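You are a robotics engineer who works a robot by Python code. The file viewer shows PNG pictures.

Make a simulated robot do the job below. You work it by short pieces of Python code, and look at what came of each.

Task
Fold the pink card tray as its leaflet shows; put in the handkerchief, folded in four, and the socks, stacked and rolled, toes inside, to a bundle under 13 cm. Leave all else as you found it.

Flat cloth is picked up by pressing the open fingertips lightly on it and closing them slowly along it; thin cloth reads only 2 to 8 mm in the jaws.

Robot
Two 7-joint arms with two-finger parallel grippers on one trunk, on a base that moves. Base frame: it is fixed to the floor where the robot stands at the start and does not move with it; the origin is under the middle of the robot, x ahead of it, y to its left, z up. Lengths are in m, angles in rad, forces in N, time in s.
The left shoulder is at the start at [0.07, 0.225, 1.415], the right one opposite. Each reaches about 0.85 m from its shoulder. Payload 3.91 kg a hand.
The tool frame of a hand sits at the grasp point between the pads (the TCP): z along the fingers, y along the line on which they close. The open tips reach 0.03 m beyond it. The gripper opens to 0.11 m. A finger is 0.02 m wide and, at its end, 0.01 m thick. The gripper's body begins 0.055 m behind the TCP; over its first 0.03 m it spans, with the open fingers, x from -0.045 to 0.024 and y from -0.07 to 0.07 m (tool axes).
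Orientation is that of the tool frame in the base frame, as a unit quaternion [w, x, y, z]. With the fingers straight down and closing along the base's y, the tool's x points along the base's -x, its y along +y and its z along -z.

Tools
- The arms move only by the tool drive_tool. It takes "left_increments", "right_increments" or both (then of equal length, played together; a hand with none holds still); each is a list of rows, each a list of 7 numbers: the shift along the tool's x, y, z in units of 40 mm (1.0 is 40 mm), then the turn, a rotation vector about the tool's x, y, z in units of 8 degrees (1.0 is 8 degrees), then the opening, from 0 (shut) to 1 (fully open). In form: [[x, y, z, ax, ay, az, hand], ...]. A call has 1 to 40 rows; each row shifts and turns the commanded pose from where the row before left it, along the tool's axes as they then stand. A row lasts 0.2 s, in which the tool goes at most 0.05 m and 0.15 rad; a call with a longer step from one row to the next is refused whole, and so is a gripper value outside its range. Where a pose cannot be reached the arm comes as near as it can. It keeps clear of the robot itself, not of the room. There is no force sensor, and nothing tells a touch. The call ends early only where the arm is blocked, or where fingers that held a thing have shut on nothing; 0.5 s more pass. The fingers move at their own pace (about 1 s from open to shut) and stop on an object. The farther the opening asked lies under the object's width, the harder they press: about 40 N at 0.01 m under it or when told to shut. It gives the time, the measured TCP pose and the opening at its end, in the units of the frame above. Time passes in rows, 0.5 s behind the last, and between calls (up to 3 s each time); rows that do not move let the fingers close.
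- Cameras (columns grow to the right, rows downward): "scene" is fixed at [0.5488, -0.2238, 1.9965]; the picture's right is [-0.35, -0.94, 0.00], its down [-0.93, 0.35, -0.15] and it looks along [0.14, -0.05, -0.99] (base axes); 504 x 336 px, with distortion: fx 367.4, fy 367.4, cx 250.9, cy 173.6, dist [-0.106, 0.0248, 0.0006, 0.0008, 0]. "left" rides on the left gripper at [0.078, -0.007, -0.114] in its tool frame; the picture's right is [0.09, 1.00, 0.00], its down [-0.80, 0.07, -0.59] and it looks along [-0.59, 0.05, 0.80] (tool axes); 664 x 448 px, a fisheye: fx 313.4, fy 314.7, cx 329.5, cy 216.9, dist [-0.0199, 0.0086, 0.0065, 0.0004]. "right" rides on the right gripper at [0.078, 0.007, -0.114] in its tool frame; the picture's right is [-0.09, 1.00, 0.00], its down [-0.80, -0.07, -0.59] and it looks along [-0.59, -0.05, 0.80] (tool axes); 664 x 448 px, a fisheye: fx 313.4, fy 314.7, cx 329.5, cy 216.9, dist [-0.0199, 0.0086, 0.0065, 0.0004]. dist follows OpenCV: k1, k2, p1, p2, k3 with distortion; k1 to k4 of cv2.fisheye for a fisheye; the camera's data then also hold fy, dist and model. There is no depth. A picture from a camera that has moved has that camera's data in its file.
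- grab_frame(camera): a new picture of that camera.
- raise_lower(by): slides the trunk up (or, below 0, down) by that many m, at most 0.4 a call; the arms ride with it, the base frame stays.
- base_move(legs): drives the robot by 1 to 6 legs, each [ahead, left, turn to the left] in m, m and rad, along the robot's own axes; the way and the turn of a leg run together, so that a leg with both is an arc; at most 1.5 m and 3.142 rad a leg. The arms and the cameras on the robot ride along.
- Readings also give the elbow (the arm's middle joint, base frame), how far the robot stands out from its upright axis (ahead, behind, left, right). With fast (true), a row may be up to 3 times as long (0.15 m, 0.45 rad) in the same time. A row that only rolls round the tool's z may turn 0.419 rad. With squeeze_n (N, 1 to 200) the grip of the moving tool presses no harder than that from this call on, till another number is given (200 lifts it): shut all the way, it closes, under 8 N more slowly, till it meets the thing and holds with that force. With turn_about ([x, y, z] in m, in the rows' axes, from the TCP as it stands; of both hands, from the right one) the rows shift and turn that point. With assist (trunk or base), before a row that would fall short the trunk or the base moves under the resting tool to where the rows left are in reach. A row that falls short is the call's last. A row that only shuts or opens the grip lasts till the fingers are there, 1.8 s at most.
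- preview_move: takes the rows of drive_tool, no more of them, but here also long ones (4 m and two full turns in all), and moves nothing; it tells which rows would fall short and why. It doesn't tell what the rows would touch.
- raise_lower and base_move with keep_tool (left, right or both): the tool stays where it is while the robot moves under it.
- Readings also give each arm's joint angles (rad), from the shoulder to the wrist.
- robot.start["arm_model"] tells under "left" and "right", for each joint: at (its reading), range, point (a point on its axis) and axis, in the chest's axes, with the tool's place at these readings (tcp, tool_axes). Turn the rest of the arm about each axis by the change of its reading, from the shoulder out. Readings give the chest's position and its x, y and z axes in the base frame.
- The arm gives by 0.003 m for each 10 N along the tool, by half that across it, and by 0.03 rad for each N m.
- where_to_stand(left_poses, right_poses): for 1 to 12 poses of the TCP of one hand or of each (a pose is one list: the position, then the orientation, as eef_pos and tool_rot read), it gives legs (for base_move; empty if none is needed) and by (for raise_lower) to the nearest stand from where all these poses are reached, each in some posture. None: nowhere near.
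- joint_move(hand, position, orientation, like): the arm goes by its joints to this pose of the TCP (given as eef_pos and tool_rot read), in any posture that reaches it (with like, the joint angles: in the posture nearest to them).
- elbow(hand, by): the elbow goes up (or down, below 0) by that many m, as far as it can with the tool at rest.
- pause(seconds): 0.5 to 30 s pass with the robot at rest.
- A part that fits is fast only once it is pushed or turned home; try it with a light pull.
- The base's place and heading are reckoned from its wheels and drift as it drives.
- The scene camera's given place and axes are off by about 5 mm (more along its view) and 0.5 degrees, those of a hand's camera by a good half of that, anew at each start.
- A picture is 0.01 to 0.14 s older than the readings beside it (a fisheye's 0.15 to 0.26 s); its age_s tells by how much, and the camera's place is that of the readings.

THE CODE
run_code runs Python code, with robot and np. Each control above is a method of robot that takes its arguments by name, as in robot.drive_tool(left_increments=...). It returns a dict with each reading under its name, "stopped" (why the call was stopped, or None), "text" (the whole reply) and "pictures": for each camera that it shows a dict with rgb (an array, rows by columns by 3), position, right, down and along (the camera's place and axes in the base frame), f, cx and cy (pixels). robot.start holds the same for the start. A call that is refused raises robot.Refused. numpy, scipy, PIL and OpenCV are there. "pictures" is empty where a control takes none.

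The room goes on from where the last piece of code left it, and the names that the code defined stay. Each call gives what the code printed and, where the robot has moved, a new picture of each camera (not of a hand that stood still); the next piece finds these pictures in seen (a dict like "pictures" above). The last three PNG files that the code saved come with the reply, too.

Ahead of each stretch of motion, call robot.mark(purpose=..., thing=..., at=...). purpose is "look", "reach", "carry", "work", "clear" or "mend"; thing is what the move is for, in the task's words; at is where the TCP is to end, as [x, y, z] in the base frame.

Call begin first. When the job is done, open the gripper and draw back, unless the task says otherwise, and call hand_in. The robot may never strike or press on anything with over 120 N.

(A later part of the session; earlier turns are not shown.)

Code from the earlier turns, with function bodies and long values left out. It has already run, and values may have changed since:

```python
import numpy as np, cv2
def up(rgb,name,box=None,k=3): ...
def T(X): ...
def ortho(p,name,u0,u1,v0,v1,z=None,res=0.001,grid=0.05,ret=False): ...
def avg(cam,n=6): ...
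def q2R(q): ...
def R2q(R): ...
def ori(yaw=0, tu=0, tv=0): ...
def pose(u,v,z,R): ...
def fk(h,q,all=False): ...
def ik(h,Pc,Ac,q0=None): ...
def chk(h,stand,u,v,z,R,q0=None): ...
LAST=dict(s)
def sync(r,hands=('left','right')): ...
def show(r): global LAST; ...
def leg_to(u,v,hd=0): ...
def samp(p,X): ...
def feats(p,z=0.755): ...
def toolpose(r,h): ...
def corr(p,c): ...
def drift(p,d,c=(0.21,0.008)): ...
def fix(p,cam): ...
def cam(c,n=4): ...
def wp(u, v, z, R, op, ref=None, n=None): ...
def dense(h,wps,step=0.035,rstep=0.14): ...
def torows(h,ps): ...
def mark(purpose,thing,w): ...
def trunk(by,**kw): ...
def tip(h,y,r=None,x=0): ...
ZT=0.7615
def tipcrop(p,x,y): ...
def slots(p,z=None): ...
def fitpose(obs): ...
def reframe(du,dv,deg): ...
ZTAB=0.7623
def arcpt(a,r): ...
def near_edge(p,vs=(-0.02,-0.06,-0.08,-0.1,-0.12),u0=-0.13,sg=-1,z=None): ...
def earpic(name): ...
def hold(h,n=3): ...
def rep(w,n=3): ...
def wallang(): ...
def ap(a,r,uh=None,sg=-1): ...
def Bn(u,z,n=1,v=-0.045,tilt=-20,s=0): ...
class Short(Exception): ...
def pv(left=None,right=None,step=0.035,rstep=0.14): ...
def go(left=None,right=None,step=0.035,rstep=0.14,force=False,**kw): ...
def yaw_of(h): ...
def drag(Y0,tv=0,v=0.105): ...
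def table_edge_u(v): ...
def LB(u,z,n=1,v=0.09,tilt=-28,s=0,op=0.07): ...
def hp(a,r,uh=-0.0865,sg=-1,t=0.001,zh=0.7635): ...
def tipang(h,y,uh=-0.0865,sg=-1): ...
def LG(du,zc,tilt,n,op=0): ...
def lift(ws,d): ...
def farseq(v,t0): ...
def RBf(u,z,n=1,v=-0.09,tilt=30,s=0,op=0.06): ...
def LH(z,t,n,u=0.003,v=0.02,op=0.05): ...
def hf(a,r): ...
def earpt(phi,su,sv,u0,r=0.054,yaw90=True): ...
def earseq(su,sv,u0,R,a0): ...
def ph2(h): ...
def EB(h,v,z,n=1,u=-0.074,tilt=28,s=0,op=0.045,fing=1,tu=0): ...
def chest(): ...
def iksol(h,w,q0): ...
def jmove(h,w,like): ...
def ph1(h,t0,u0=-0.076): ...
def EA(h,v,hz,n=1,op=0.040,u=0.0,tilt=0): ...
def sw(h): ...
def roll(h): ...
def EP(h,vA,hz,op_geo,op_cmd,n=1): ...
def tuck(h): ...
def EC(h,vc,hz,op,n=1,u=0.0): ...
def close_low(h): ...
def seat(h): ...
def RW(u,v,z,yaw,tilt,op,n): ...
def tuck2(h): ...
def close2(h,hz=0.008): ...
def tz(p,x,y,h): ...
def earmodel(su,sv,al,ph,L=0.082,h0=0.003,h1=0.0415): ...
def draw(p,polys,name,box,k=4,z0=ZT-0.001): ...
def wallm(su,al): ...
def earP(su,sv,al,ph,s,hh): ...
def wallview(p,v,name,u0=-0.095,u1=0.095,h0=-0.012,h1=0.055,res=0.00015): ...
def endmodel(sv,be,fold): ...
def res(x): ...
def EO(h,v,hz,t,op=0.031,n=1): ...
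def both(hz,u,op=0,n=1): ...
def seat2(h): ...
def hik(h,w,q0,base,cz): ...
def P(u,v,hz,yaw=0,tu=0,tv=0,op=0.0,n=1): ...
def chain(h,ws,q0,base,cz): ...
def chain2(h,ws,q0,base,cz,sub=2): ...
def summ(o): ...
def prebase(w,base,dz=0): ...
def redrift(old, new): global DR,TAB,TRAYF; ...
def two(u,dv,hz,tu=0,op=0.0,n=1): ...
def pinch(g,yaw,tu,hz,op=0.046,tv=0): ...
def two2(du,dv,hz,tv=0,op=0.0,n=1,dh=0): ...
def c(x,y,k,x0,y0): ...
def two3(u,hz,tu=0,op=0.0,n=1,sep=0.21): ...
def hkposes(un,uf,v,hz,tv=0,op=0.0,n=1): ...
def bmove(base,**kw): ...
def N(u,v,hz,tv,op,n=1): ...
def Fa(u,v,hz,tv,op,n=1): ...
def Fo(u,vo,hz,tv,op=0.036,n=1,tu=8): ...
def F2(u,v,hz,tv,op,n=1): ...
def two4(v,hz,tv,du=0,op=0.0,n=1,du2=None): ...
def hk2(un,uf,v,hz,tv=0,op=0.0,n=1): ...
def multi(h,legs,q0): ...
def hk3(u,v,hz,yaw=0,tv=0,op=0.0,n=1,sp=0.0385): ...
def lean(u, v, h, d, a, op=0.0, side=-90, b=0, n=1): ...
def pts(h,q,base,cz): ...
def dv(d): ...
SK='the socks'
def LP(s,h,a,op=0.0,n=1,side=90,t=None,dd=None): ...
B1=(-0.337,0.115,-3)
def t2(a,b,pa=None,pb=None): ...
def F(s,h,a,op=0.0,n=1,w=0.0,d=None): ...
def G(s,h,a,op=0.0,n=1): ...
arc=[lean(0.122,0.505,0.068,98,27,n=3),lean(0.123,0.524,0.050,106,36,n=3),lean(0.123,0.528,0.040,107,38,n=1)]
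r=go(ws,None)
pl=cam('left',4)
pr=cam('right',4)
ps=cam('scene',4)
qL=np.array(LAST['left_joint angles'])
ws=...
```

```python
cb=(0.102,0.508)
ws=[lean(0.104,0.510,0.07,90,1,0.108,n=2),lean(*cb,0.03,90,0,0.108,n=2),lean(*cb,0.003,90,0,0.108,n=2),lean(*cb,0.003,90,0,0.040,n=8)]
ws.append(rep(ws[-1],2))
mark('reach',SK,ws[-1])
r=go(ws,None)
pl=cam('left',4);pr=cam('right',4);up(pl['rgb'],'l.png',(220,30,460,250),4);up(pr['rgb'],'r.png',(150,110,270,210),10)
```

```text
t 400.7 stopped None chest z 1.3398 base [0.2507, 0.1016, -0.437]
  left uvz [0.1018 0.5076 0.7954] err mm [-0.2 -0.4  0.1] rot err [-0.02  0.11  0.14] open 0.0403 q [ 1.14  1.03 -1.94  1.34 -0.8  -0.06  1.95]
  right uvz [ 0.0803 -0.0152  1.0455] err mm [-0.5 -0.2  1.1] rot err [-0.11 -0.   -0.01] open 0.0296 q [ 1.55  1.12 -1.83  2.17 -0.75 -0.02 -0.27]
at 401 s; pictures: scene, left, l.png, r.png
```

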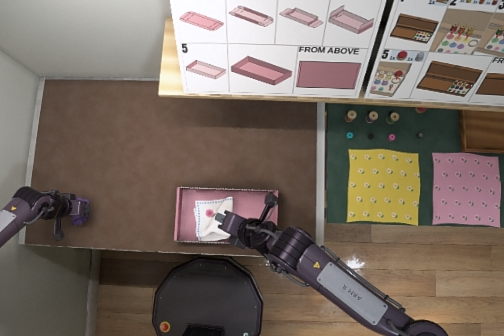

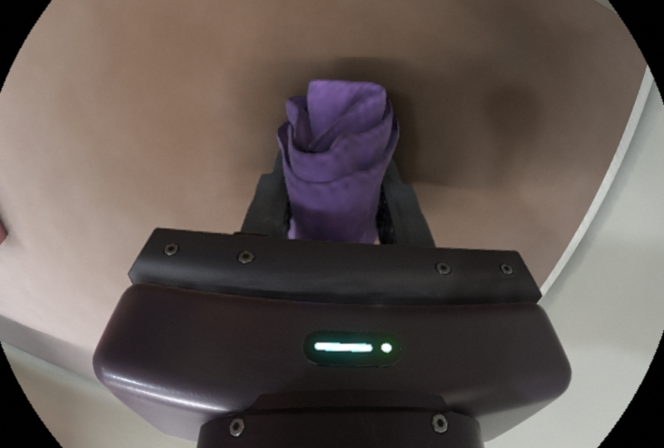

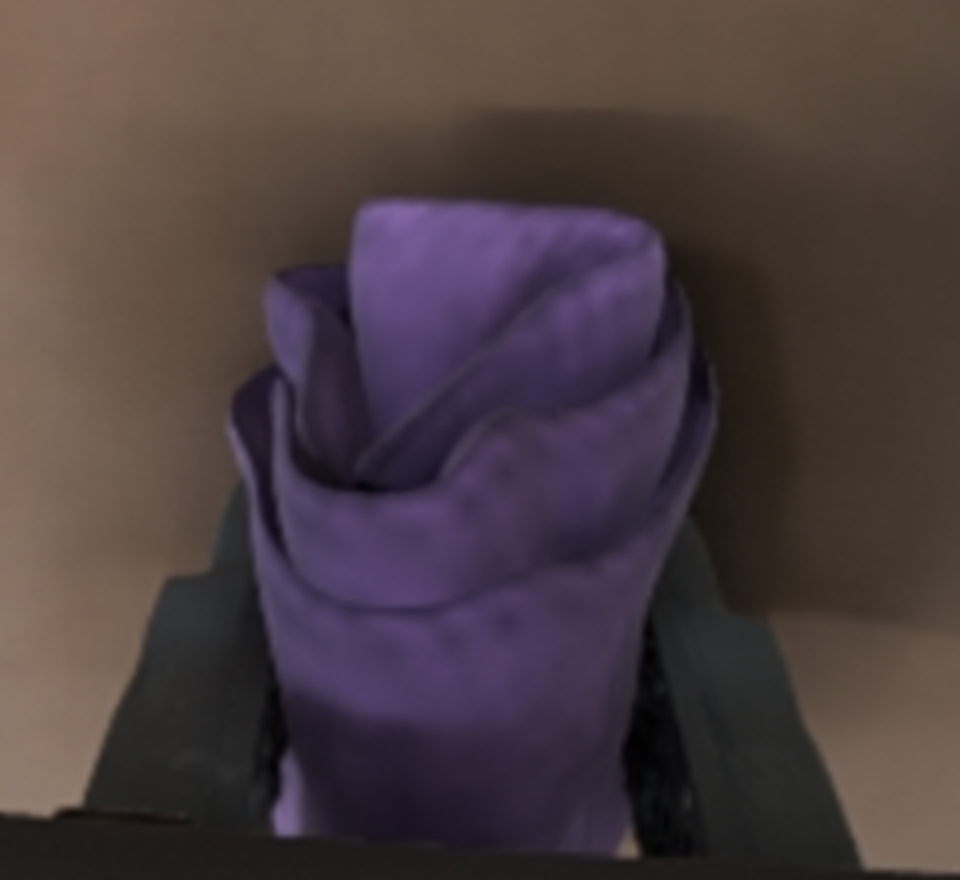

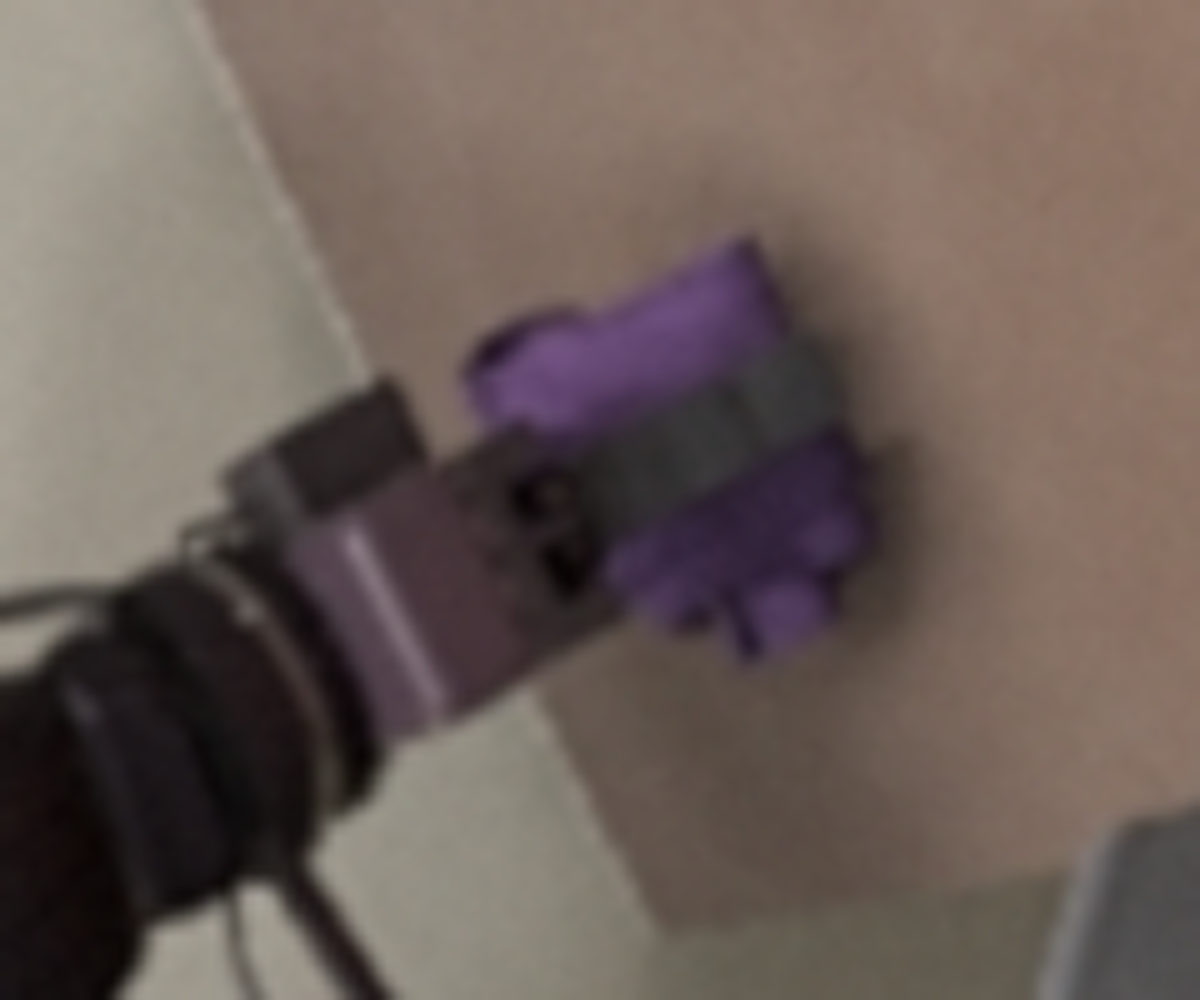

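```python
wl=[lean(*cb,0.003,90,0,0.027,n=3),lean(*cb,0.004,90,0,0.027,n=2),lean(0.102,0.503,0.035,90,1,0.027,n=3),lean(0.103,0.47,0.085,90,4,0.027,n=3)]
wl.append(rep(wl[-1],1))
wr=[lean(0.06,-0.17,0.27,80,-30,0.06,side=90,n=6),lean(0.05,-0.33,0.25,85,-22,0.09,side=90,n=6)]
o=chain2('right',[hold('right')]+wr,LAST['right_joint angles'],B1,1.34,3)
for x in o: print(round(x[1]*1e3),round(x[3],2),np.round(x[0],2),np.round(pts('right',x[0],B1,1.34)[3:6],2).tolist())
print(pv(wl,wr))
```

```text
0 0.4 [ 1.47  1.08 -1.75  2.11 -0.78 -0.01 -0.29] [[-0.14, -0.38, 1.32], [0.03, -0.16, 1.26], [0.04, -0.12, 1.2]]
0 0.37 [ 1.51  1.42 -1.67  1.97 -1.1   0.34 -0.86] [[-0.24, -0.41, 1.33], [0.02, -0.29, 1.29], [0.04, -0.28, 1.22]]
0 0.15 [ 1.71  1.44 -1.89  1.58 -1.32  0.39 -1.39] [[-0.24, -0.41, 1.34], [0.04, -0.41, 1.29], [0.04, -0.41, 1.22]]
(12, 'every row is in reach')
at 401 s; pictures: scene
```

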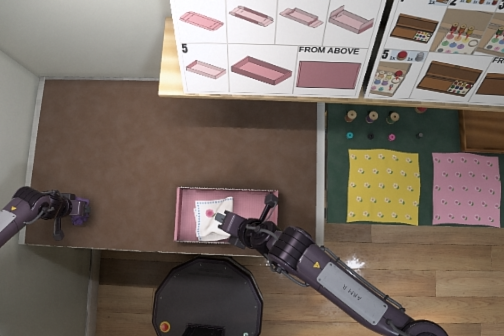

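```python
mark('carry',SK,lean(0.10,-0.083,0.012,88,16))
r=go(wl,None)
pl=cam('left',4);pr=cam('right',4);up(pl['rgb'],'l.png',(220,30,460,250),4);up(pr['rgb'],'r.png',(130,120,260,230),9)
```

```text
t 404.4 stopped None chest z 1.3398 base [0.2507, 0.1016, -0.437]
  left uvz [0.1027 0.4718 0.8776] err mm [-0.3 -0.3  0.4] rot err [-0.02 -0.32  0.15] open 0.0273 q [ 1.26  1.18 -1.84  1.61 -0.98 -0.08  2.02]
  right uvz [ 0.0804 -0.0151  1.0455] err mm [-0.4 -0.2  1.1] rot err [-0.11 -0.   -0.01] open 0.0296 q [ 1.55  1.12 -1.83  2.17 -0.75 -0.02 -0.27]
at 404 s; pictures: scene, left, l.png, r.png
```

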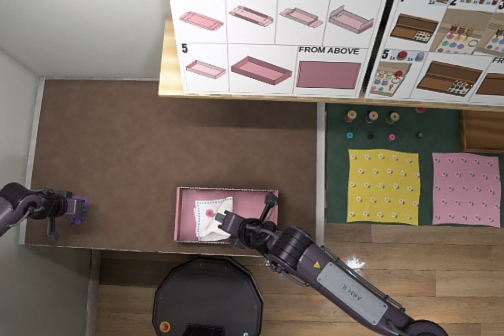

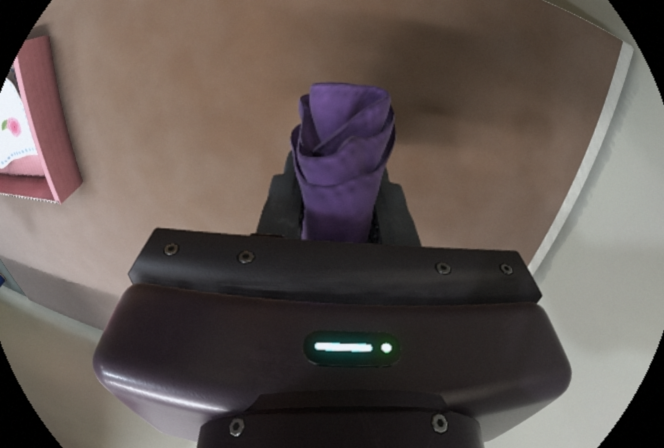

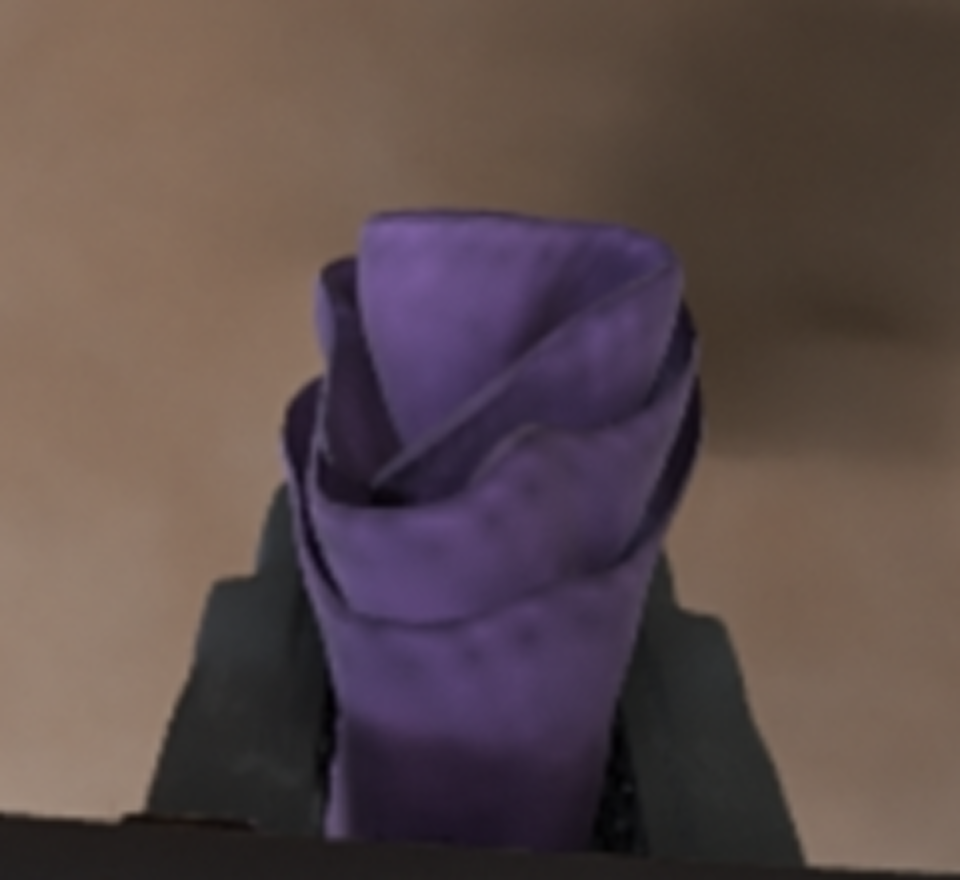

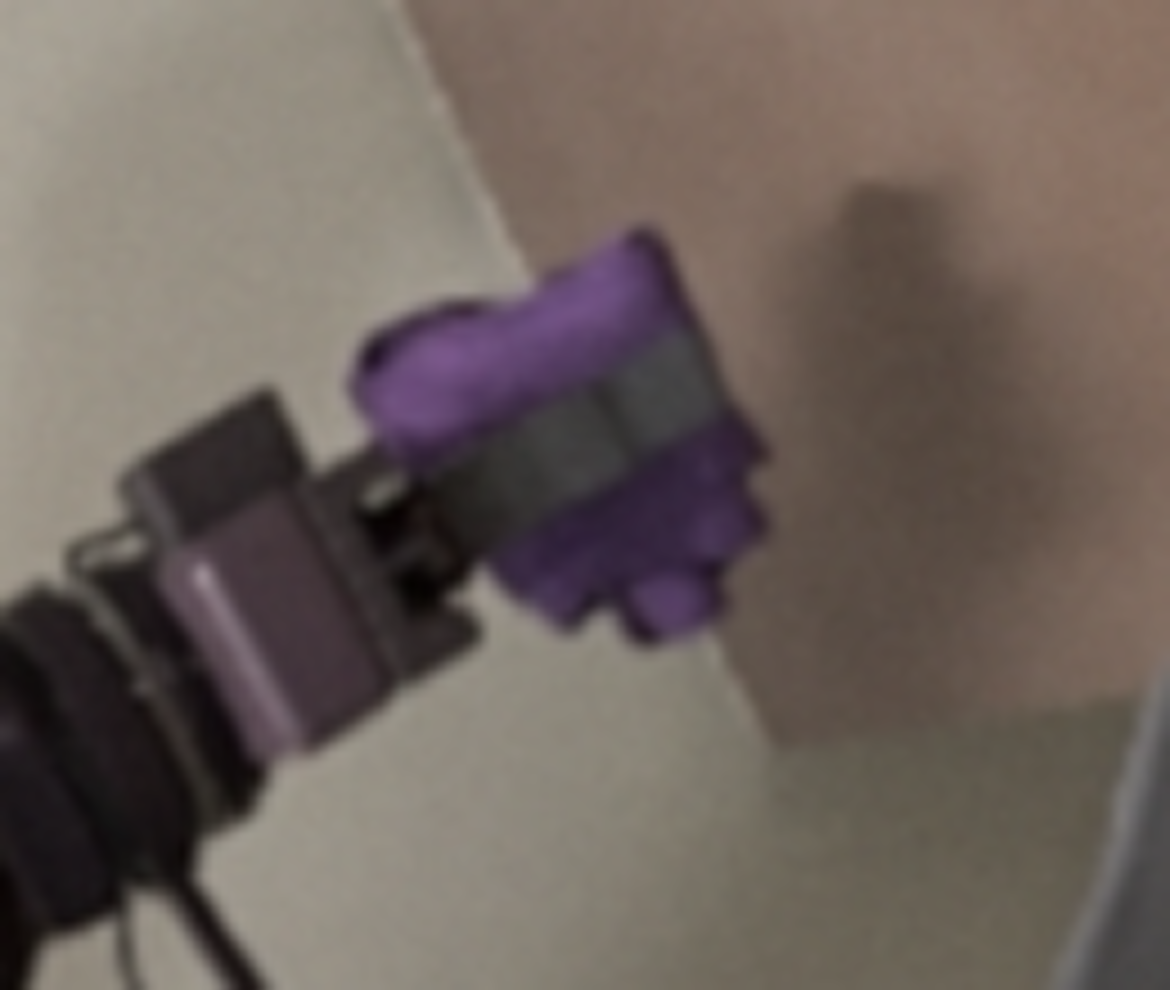

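```python
wl=[lean(0.105,0.42,0.10,90,5,0.027,n=3),lean(0.11,0.20,0.115,88,9,0.027,n=7),lean(0.108,-0.02,0.105,88,14,0.027,n=7),lean(0.105,-0.078,0.07,88,16,0.027,n=3)]
wl.append(rep(wl[-1],1))
print(pv(wl,wr))
r=go(wl,wr)
pl=cam('left',4);pr=cam('right',4);up(pl['rgb'],'l.png',None,2);up(pr['rgb'],'r.png',None,2);ortho(pl,'a.png',-0.03,0.23,-0.2,0.1,z=ZT+0.045,res=0.0004,grid=0.02)
```

```text
(21, 'every row is in reach')
t 409.7 stopped None chest z 1.3403 base [0.2507, 0.1016, -0.437]
  left uvz [ 0.1068 -0.0695  0.8604] err mm [ 1.5  0.2 -0.7] rot err [-0.04 -0.38  0.09] open 0.0273 q [ 1.13 -0.16 -1.75  0.93 -0.97 -0.16  2.61]
  right uvz [ 0.0479 -0.3417  1.0418] err mm [-1.1 -0.5  1.7] rot err [0.05 0.11 0.09] open 0.0897 q [ 1.62  1.5  -1.78  1.63 -1.35  0.37 -1.39]
at 410 s; pictures: scene, right, left, l.png, r.png, a.png
```

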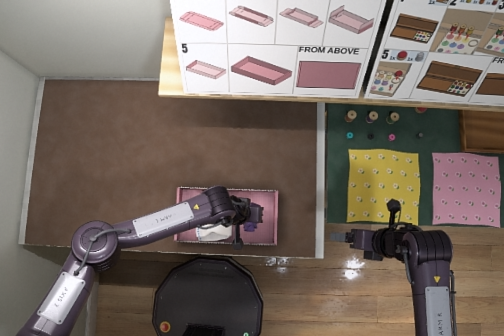

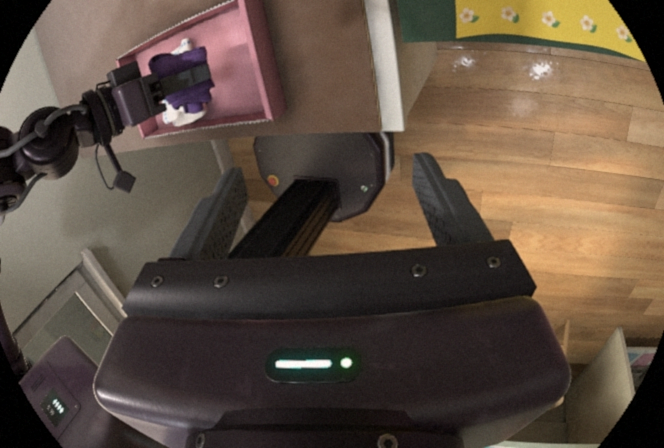

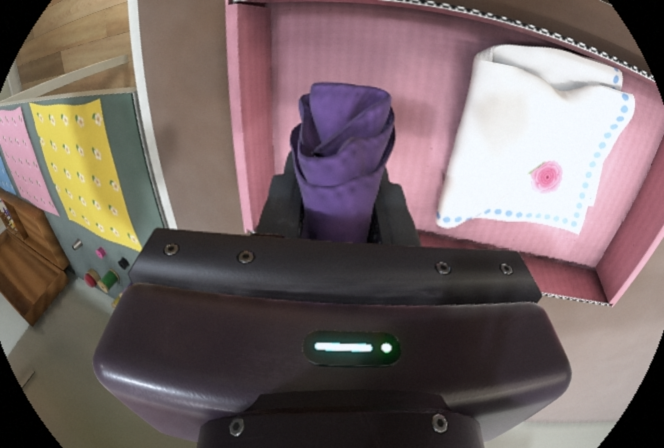

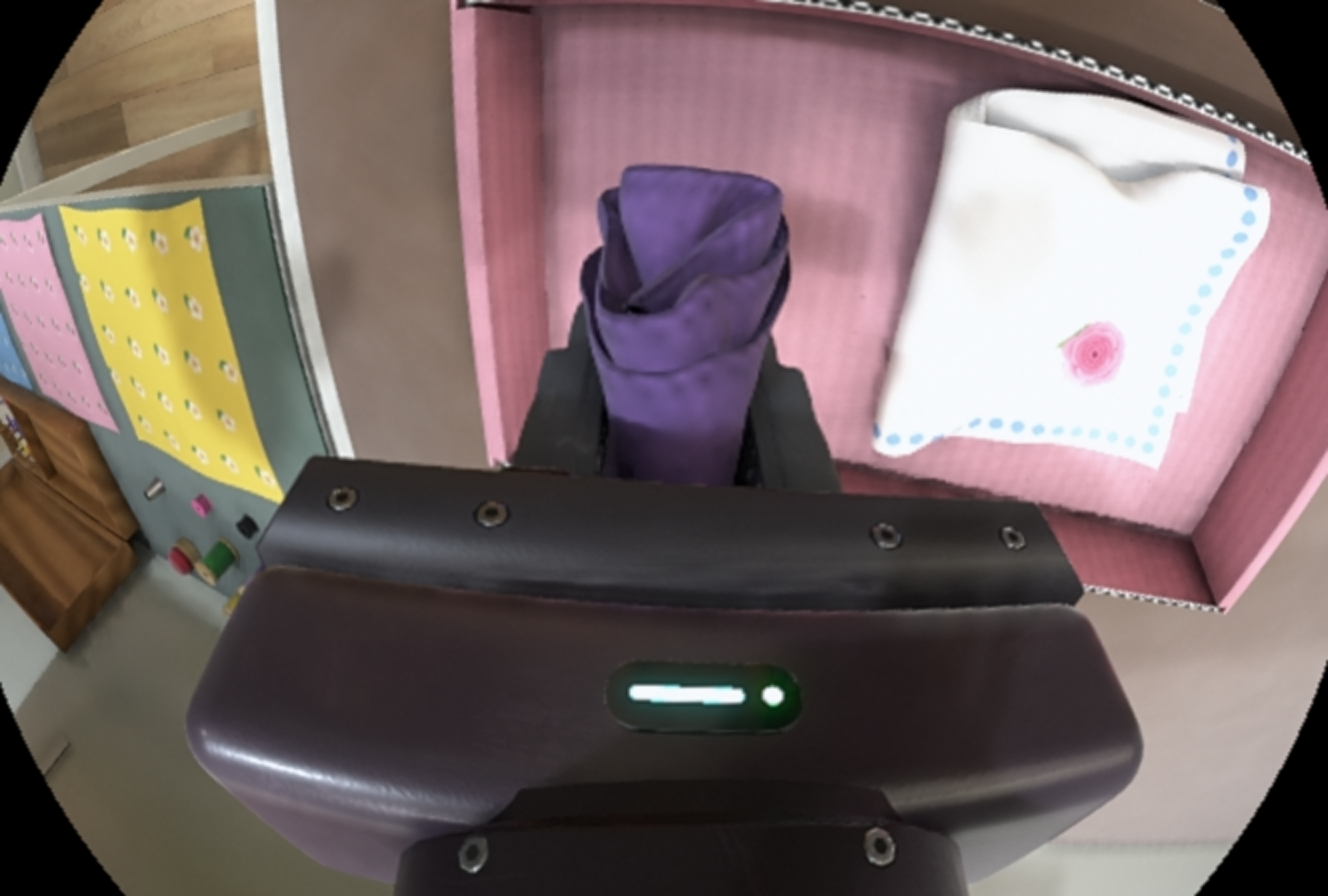

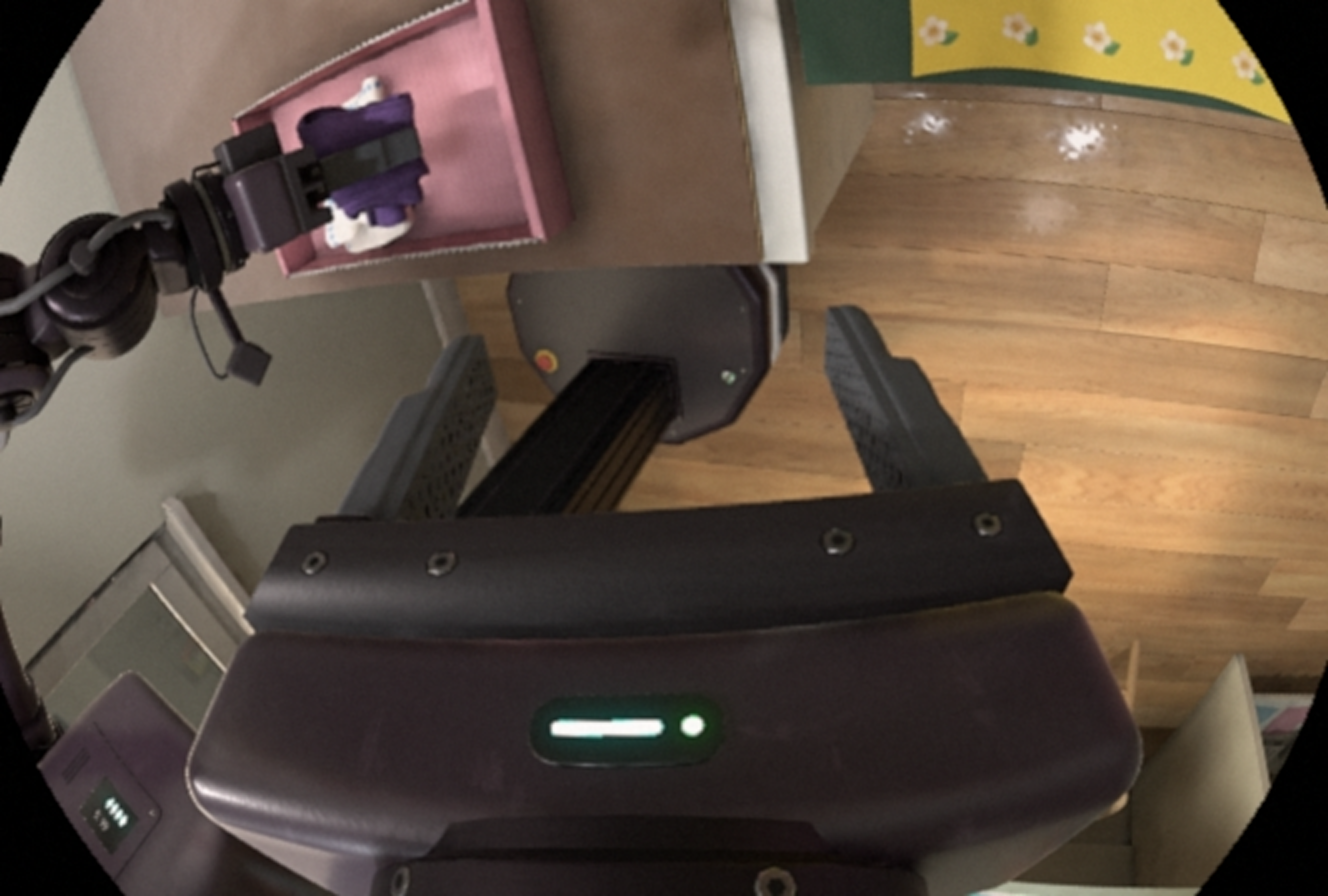

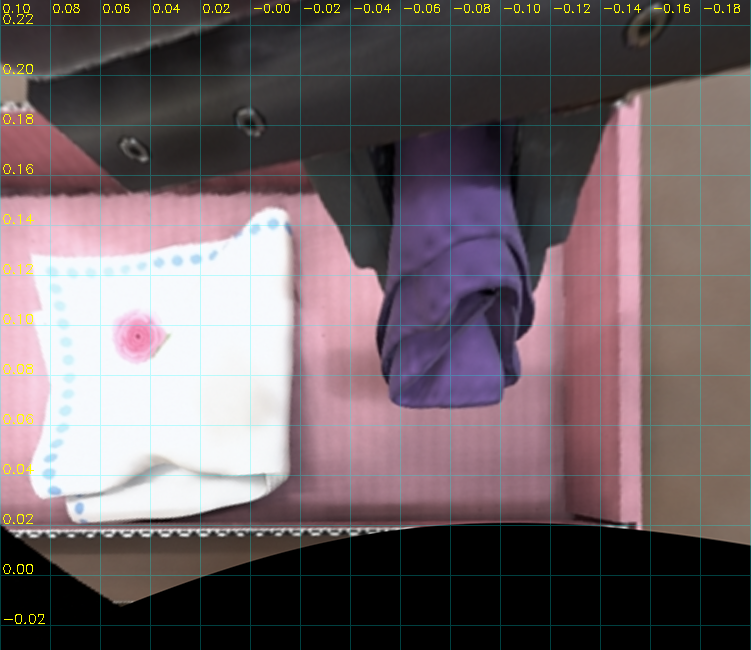

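```python
qL=np.array(LAST['left_joint angles'])
for cz in(1.34,1.30):
 for a,b in((14,0),(11,0),(8,0),(8,4),(6,5)):
  o=chain2('left',[lean(0.105,-0.078,0.07-(1.34-cz),88,16),lean(0.104,-0.082,0.009,88,a,b=b)],qL,B1,cz,3)
  print(cz,a,b,[(round(x[1]*1e3),round(float(x[3]),2)) for x in o],np.round(o[-1][0],2))
for a,b in((14,0),(11,2),(9,4)): print(a,b,pv([lean(0.104,-0.082,0.010,88,a,0.027,b=b,n=4)],None))
```

```text
1.34 14 0 [(0, 0.24), (0, 0.09)] [ 0.8  -0.31 -1.14  0.47 -0.89 -0.61  1.87]
1.34 11 0 [(0, 0.24), (0, 0.05)] [ 0.76 -0.35 -0.97  0.44 -0.82 -0.79  1.7 ]
1.34 8 0 [(0, 0.24), (0, 0.01)] [ 0.72 -0.39 -0.85  0.44 -0.71 -0.94  1.54]
1.34 8 4 [(0, 0.24), (0, 0.06)] [ 0.74 -0.34 -1.08  0.52 -0.8  -0.83  1.79]
1.34 6 5 [(0, 0.24), (0, 0.05)] [ 0.72 -0.35 -1.05  0.53 -0.75 -0.9   1.74]
1.3 14 0 [(0, 0.24), (0, 0.16)] [ 0.89 -0.24 -1.29  0.67 -1.05 -0.53  2.16]
1.3 11 0 [(0, 0.24), (0, 0.11)] [ 0.88 -0.3  -1.2   0.59 -1.06 -0.63  2.09]
1.3 8 0 [(0, 0.24), (0, 0.06)] [ 0.83 -0.34 -1.04  0.53 -1.03 -0.82  1.96]
1.3 8 4 [(0, 0.24), (0, 0.11)] [ 0.83 -0.29 -1.18  0.66 -1.02 -0.78  2.09]
1.3 6 5 [(0, 0.24), (0, 0.09)] [ 0.81 -0.31 -1.14  0.65 -1.   -0.87  2.04]
14 0 (4, "left hand would fall short: row 4 (row 4: the arm would meet the robot's body; short by 0.009 m and 0.0 rad; the last pose is in reach with the trunk moved by -0.05 m; with assist the robot looks for a place from which the rows are in reach)")
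11 2 (4, "left hand would fall short: row 4 (row 4: the arm would meet the robot's body; short by 0.015 m and 0.017 rad; the last pose is in reach with the trunk moved by -0.05 m; with assist the robot looks for a place from which the rows are in reach)")
9 4 (4, "left hand would fall short: row 4 (row 4: the arm would meet the robot's body; short by 0.015 m and 0.035 rad; the last pose is in reach with the trunk moved by -0.05 m; with assist the robot looks for a place from which the rows are in reach)")
at 410 s; pictures: scene
```

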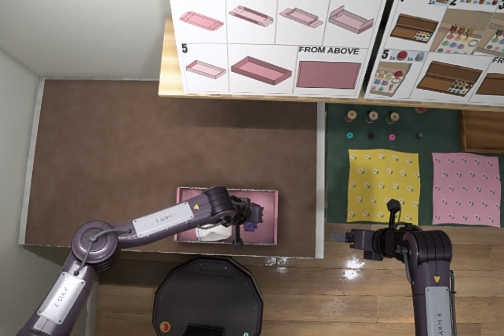

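```python
for a,b,h in((12,0,0.062),(9,0,0.066),(9,3,0.066),(7,3,0.07),(5,3,0.075)): print(a,b,h,pv([lean(0.103,-0.081,h,88,a,0.027,b=b,n=2),lean(0.103,-0.081,h-0.006,88,a,0.027,b=b,n=1)],None))
```

```text
12 0 0.062 (3, 'every row is in reach')
9 0 0.066 (3, "left hand would fall short: row 3 (row 3: the arm would meet the robot's body; short by 0.005 m and 0.0 rad; the last pose is in reach with the trunk moved by -0.05 m; with assist the robot looks for a place from which the rows are in reach)")
9 3 0.066 (3, 'every row is in reach')
7 3 0.07 (3, "left hand would fall short: row 3 (row 3: the arm would meet the robot's body; short by 0.006 m and 0.0 rad; the last pose is in reach with the trunk moved by -0.05 m; with assist the robot looks for a place from which the rows are in reach)")
5 3 0.075 (3, "left hand would fall short: row 3 (row 3: the arm would meet the robot's body; short by 0.004 m and 0.0 rad; the last pose is in reach with the trunk moved by -0.05 m; with assist the robot looks for a place from which the rows are in reach)")
at 410 s; pictures: scene
```

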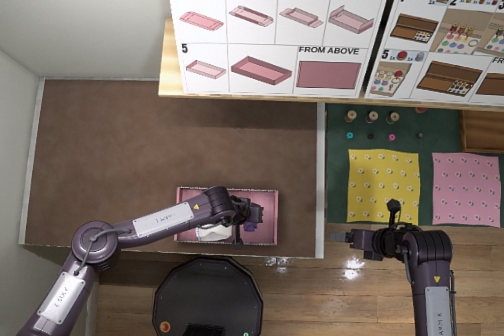

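```python
r=go([lean(0.103,-0.082,0.068,88,11,0.027,b=2,n=2)],None)
dz=tip('left',0)[2]-ZTAB-0.0105
print(dz)
r=trunk(-float(dz))
print(tip('left',0),tip('left',1),tip('left',-1))
pl=cam('left',4);pr=cam('right',4);up(pl['rgb'],'l.png',(160,0,560,260),3);up(pr['rgb'],'r.png',(60,0,330,200),4)
```

```text
t 410.6 stopped None chest z 1.3413 base [0.2507, 0.1016, -0.437]
  left uvz [ 0.103  -0.077   0.8585] err mm [ 0.8 -0.8 -1.2] rot err [-0.06 -0.14  0.09] open 0.0273 q [ 1.11 -0.25 -1.73  0.84 -1.04 -0.24  2.61]
  right uvz [ 0.0478 -0.3419  1.0414] err mm [-1.2 -0.7  1.3] rot err [0.03 0.22 0.11] open 0.0897 q [ 1.62  1.5  -1.78  1.63 -1.35  0.37 -1.39]
0.05627694963700453
t 411.9 stopped None chest z 1.2847 base [0.2507, 0.1016, -0.437]
  left uvz [ 0.1038 -0.0762  0.8032] err mm [0. 0. 0.] rot err [0. 0. 0.] open 0.0273 q [ 1.1  -0.25 -1.7   0.83 -1.05 -0.26  2.59]
  right uvz [ 0.0477 -0.3409  0.9859] err mm [0. 0. 0.] rot err [0. 0. 0.] open 0.0897 q [ 1.7   1.5  -1.86  1.63 -1.34  0.37 -1.39]
[ 0.1048 -0.0819  0.7738] [ 0.1052 -0.0686  0.7712] [ 0.1043 -0.0953  0.7764]
at 412 s; pictures: scene, right, left, l.png, r.png
```

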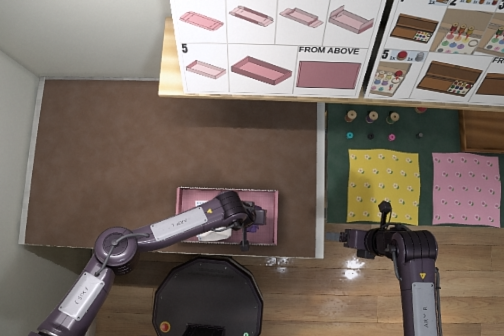

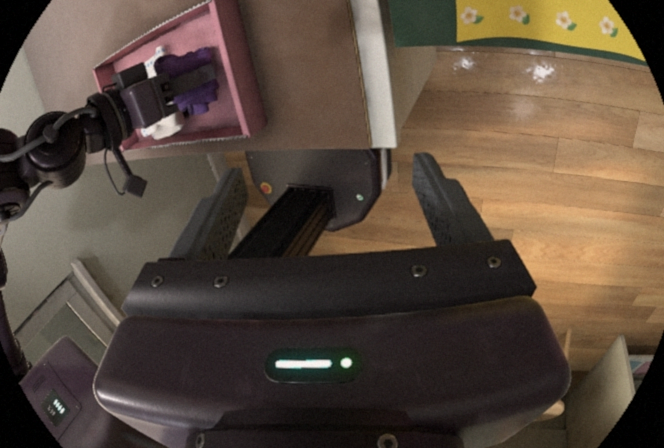

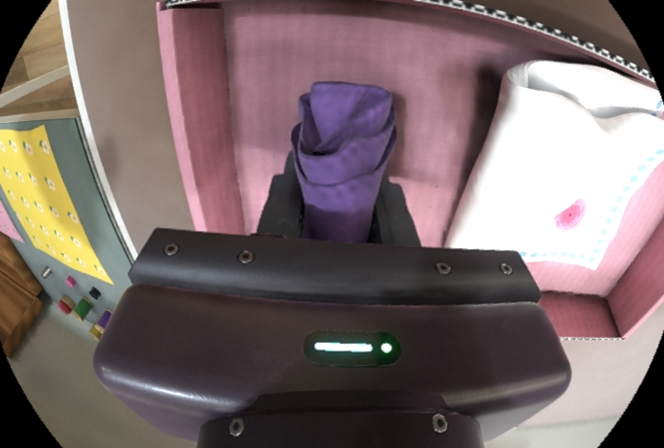

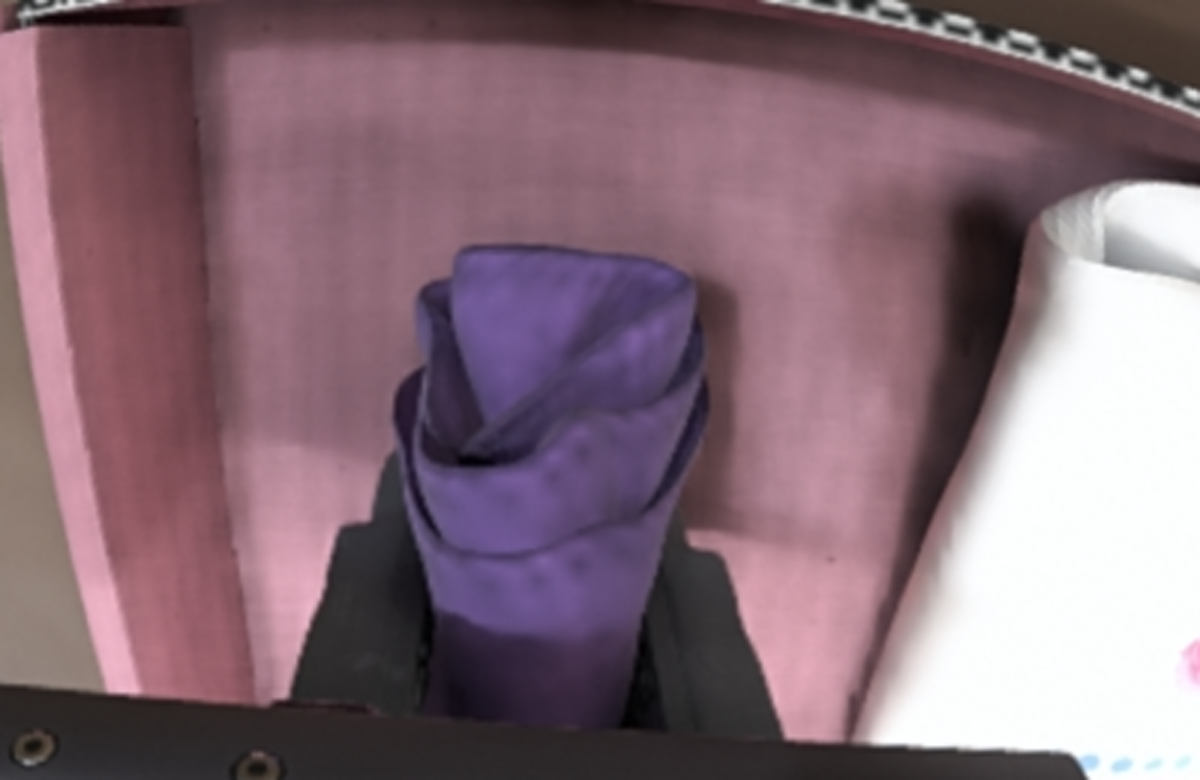

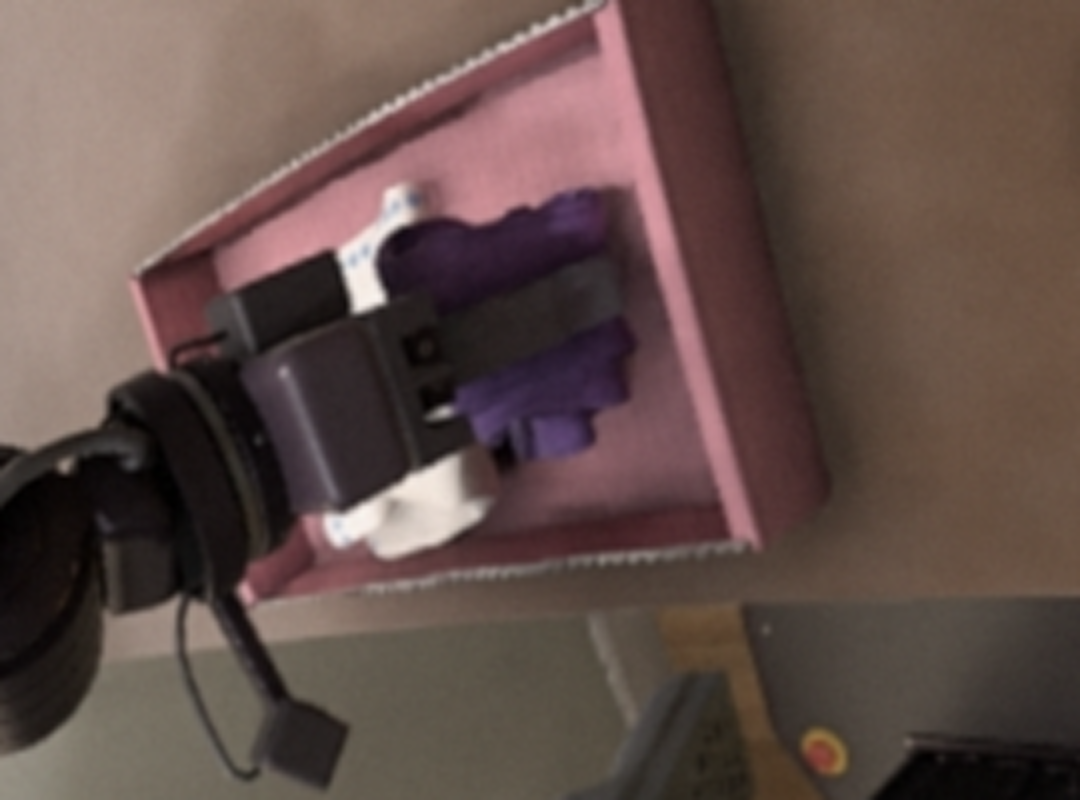

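```python
ws=[lean(0.104,-0.082,0.0115,88,11,0.05,b=2,n=5),lean(0.104,-0.082,0.015,88,11,0.084,b=2,n=6)]
ws.append(rep(ws[-1],1))
mark('clear',SK,lean(0.10,-0.06,0.12,88,11))
r=go(ws,None)
pl=cam('left',4);pr=cam('right',4);up(pl['rgb'],'l.png',(160,0,560,260),3);up(pr['rgb'],'r.png',(60,0,330,200),4)
```

```text
t 414.9 stopped None chest z 1.2847 base [0.2507, 0.1016, -0.437]
  left uvz [ 0.1028 -0.0768  0.8059] err mm [-0.4 -0.5 -0.8] rot err [ 0.27  0.01 -0.15] open 0.0845 q [ 1.11 -0.25 -1.7   0.83 -1.06 -0.26  2.59]
  right uvz [ 0.0479 -0.3414  0.9852] err mm [ 0.2 -0.6 -0.7] rot err [ 0.   -0.02  0.11] open 0.0897 q [ 1.7   1.5  -1.86  1.63 -1.34  0.38 -1.39]
at 415 s; pictures: scene, left, l.png, r.png
```

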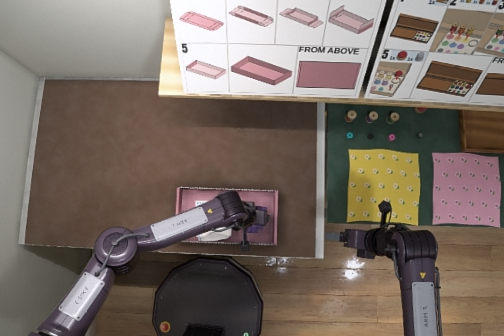

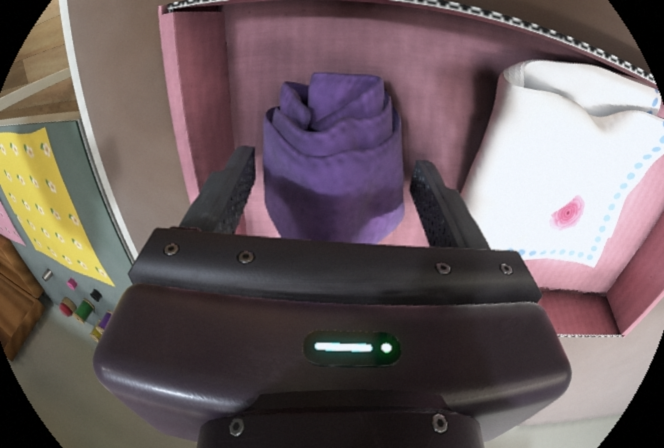

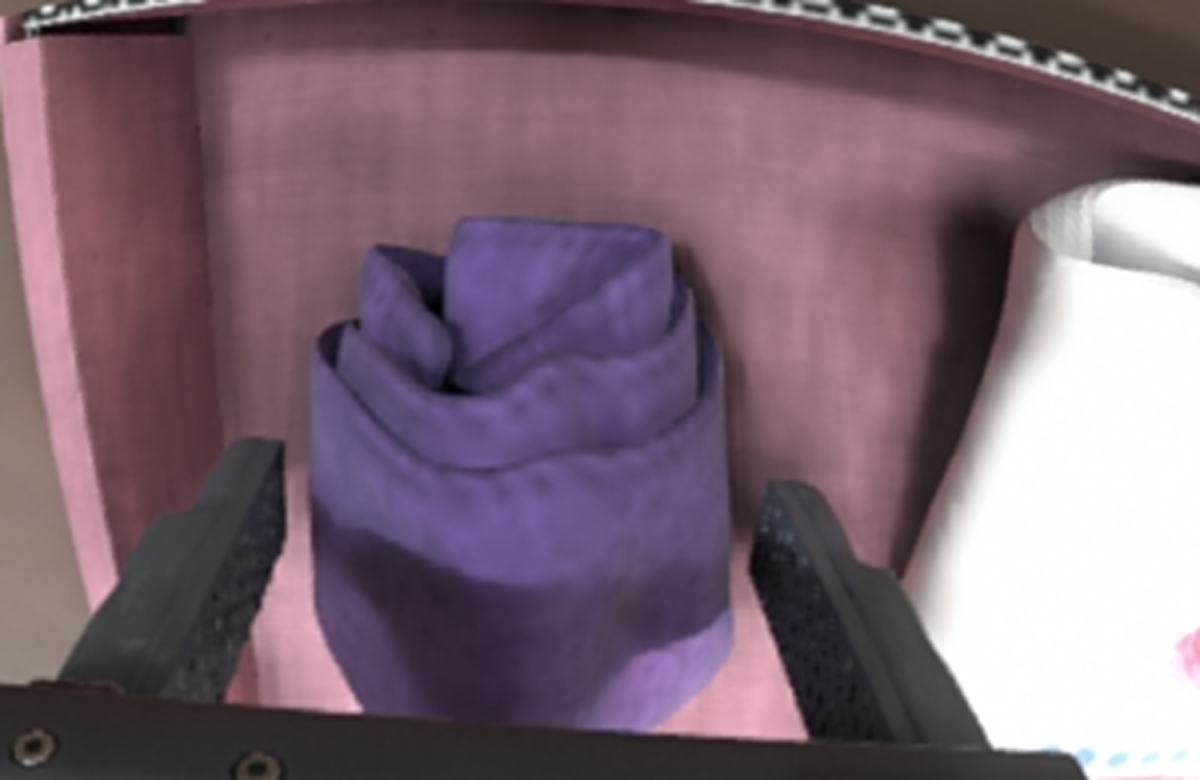

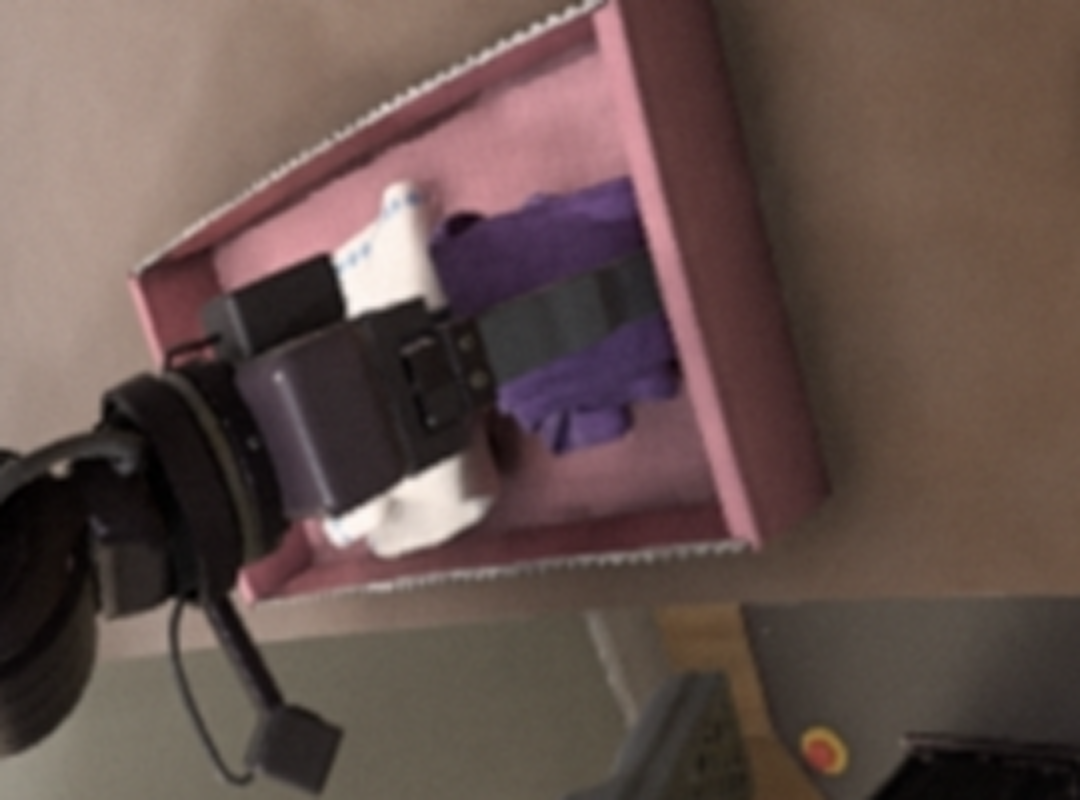

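```python
ws=[lean(0.102,-0.073,0.06,88,11,0.086,b=2,n=3),lean(0.102,-0.06,0.11,86,11,0.09,b=2,n=2),lean(0.13,0.0,0.14,80,14,0.09,b=0,n=3)]
ws.append(rep(ws[-1],1))
mark('clear',SK,lean(0.08,0.33,0.18,60,5))
r=go(ws,None)
pl=cam('left',6);pr=cam('right',6);ps=cam('scene',6);up(pl['rgb'],'l.png',None,2);up(pr['rgb'],'r.png',(60,0,330,200),4);ortho(ps,'a.png',-0.03,0.23,-0.2,0.22,z=ZT+0.025,res=0.0005,grid=0.02)
pl_f1=pl
```

```text
t 417.1 stopped None chest z 1.2833 base [0.2507, 0.1016, -0.437]
  left uvz [0.1311 0.0066 0.9311] err mm [-0.2 -0.6 -0.3] rot err [ 0.11  0.02 -0.02] open 0.0905 q [ 1.29  0.12 -1.49  1.31 -1.32 -0.15  2.57]
  right uvz [ 0.0478 -0.3419  0.9849] err mm [ 0.1 -1.  -1. ] rot err [0.1  0.11 0.14] open 0.0897 q [ 1.7   1.5  -1.85  1.63 -1.35  0.38 -1.39]
at 417 s; pictures: scene, left, l.png, r.png, a.png
```

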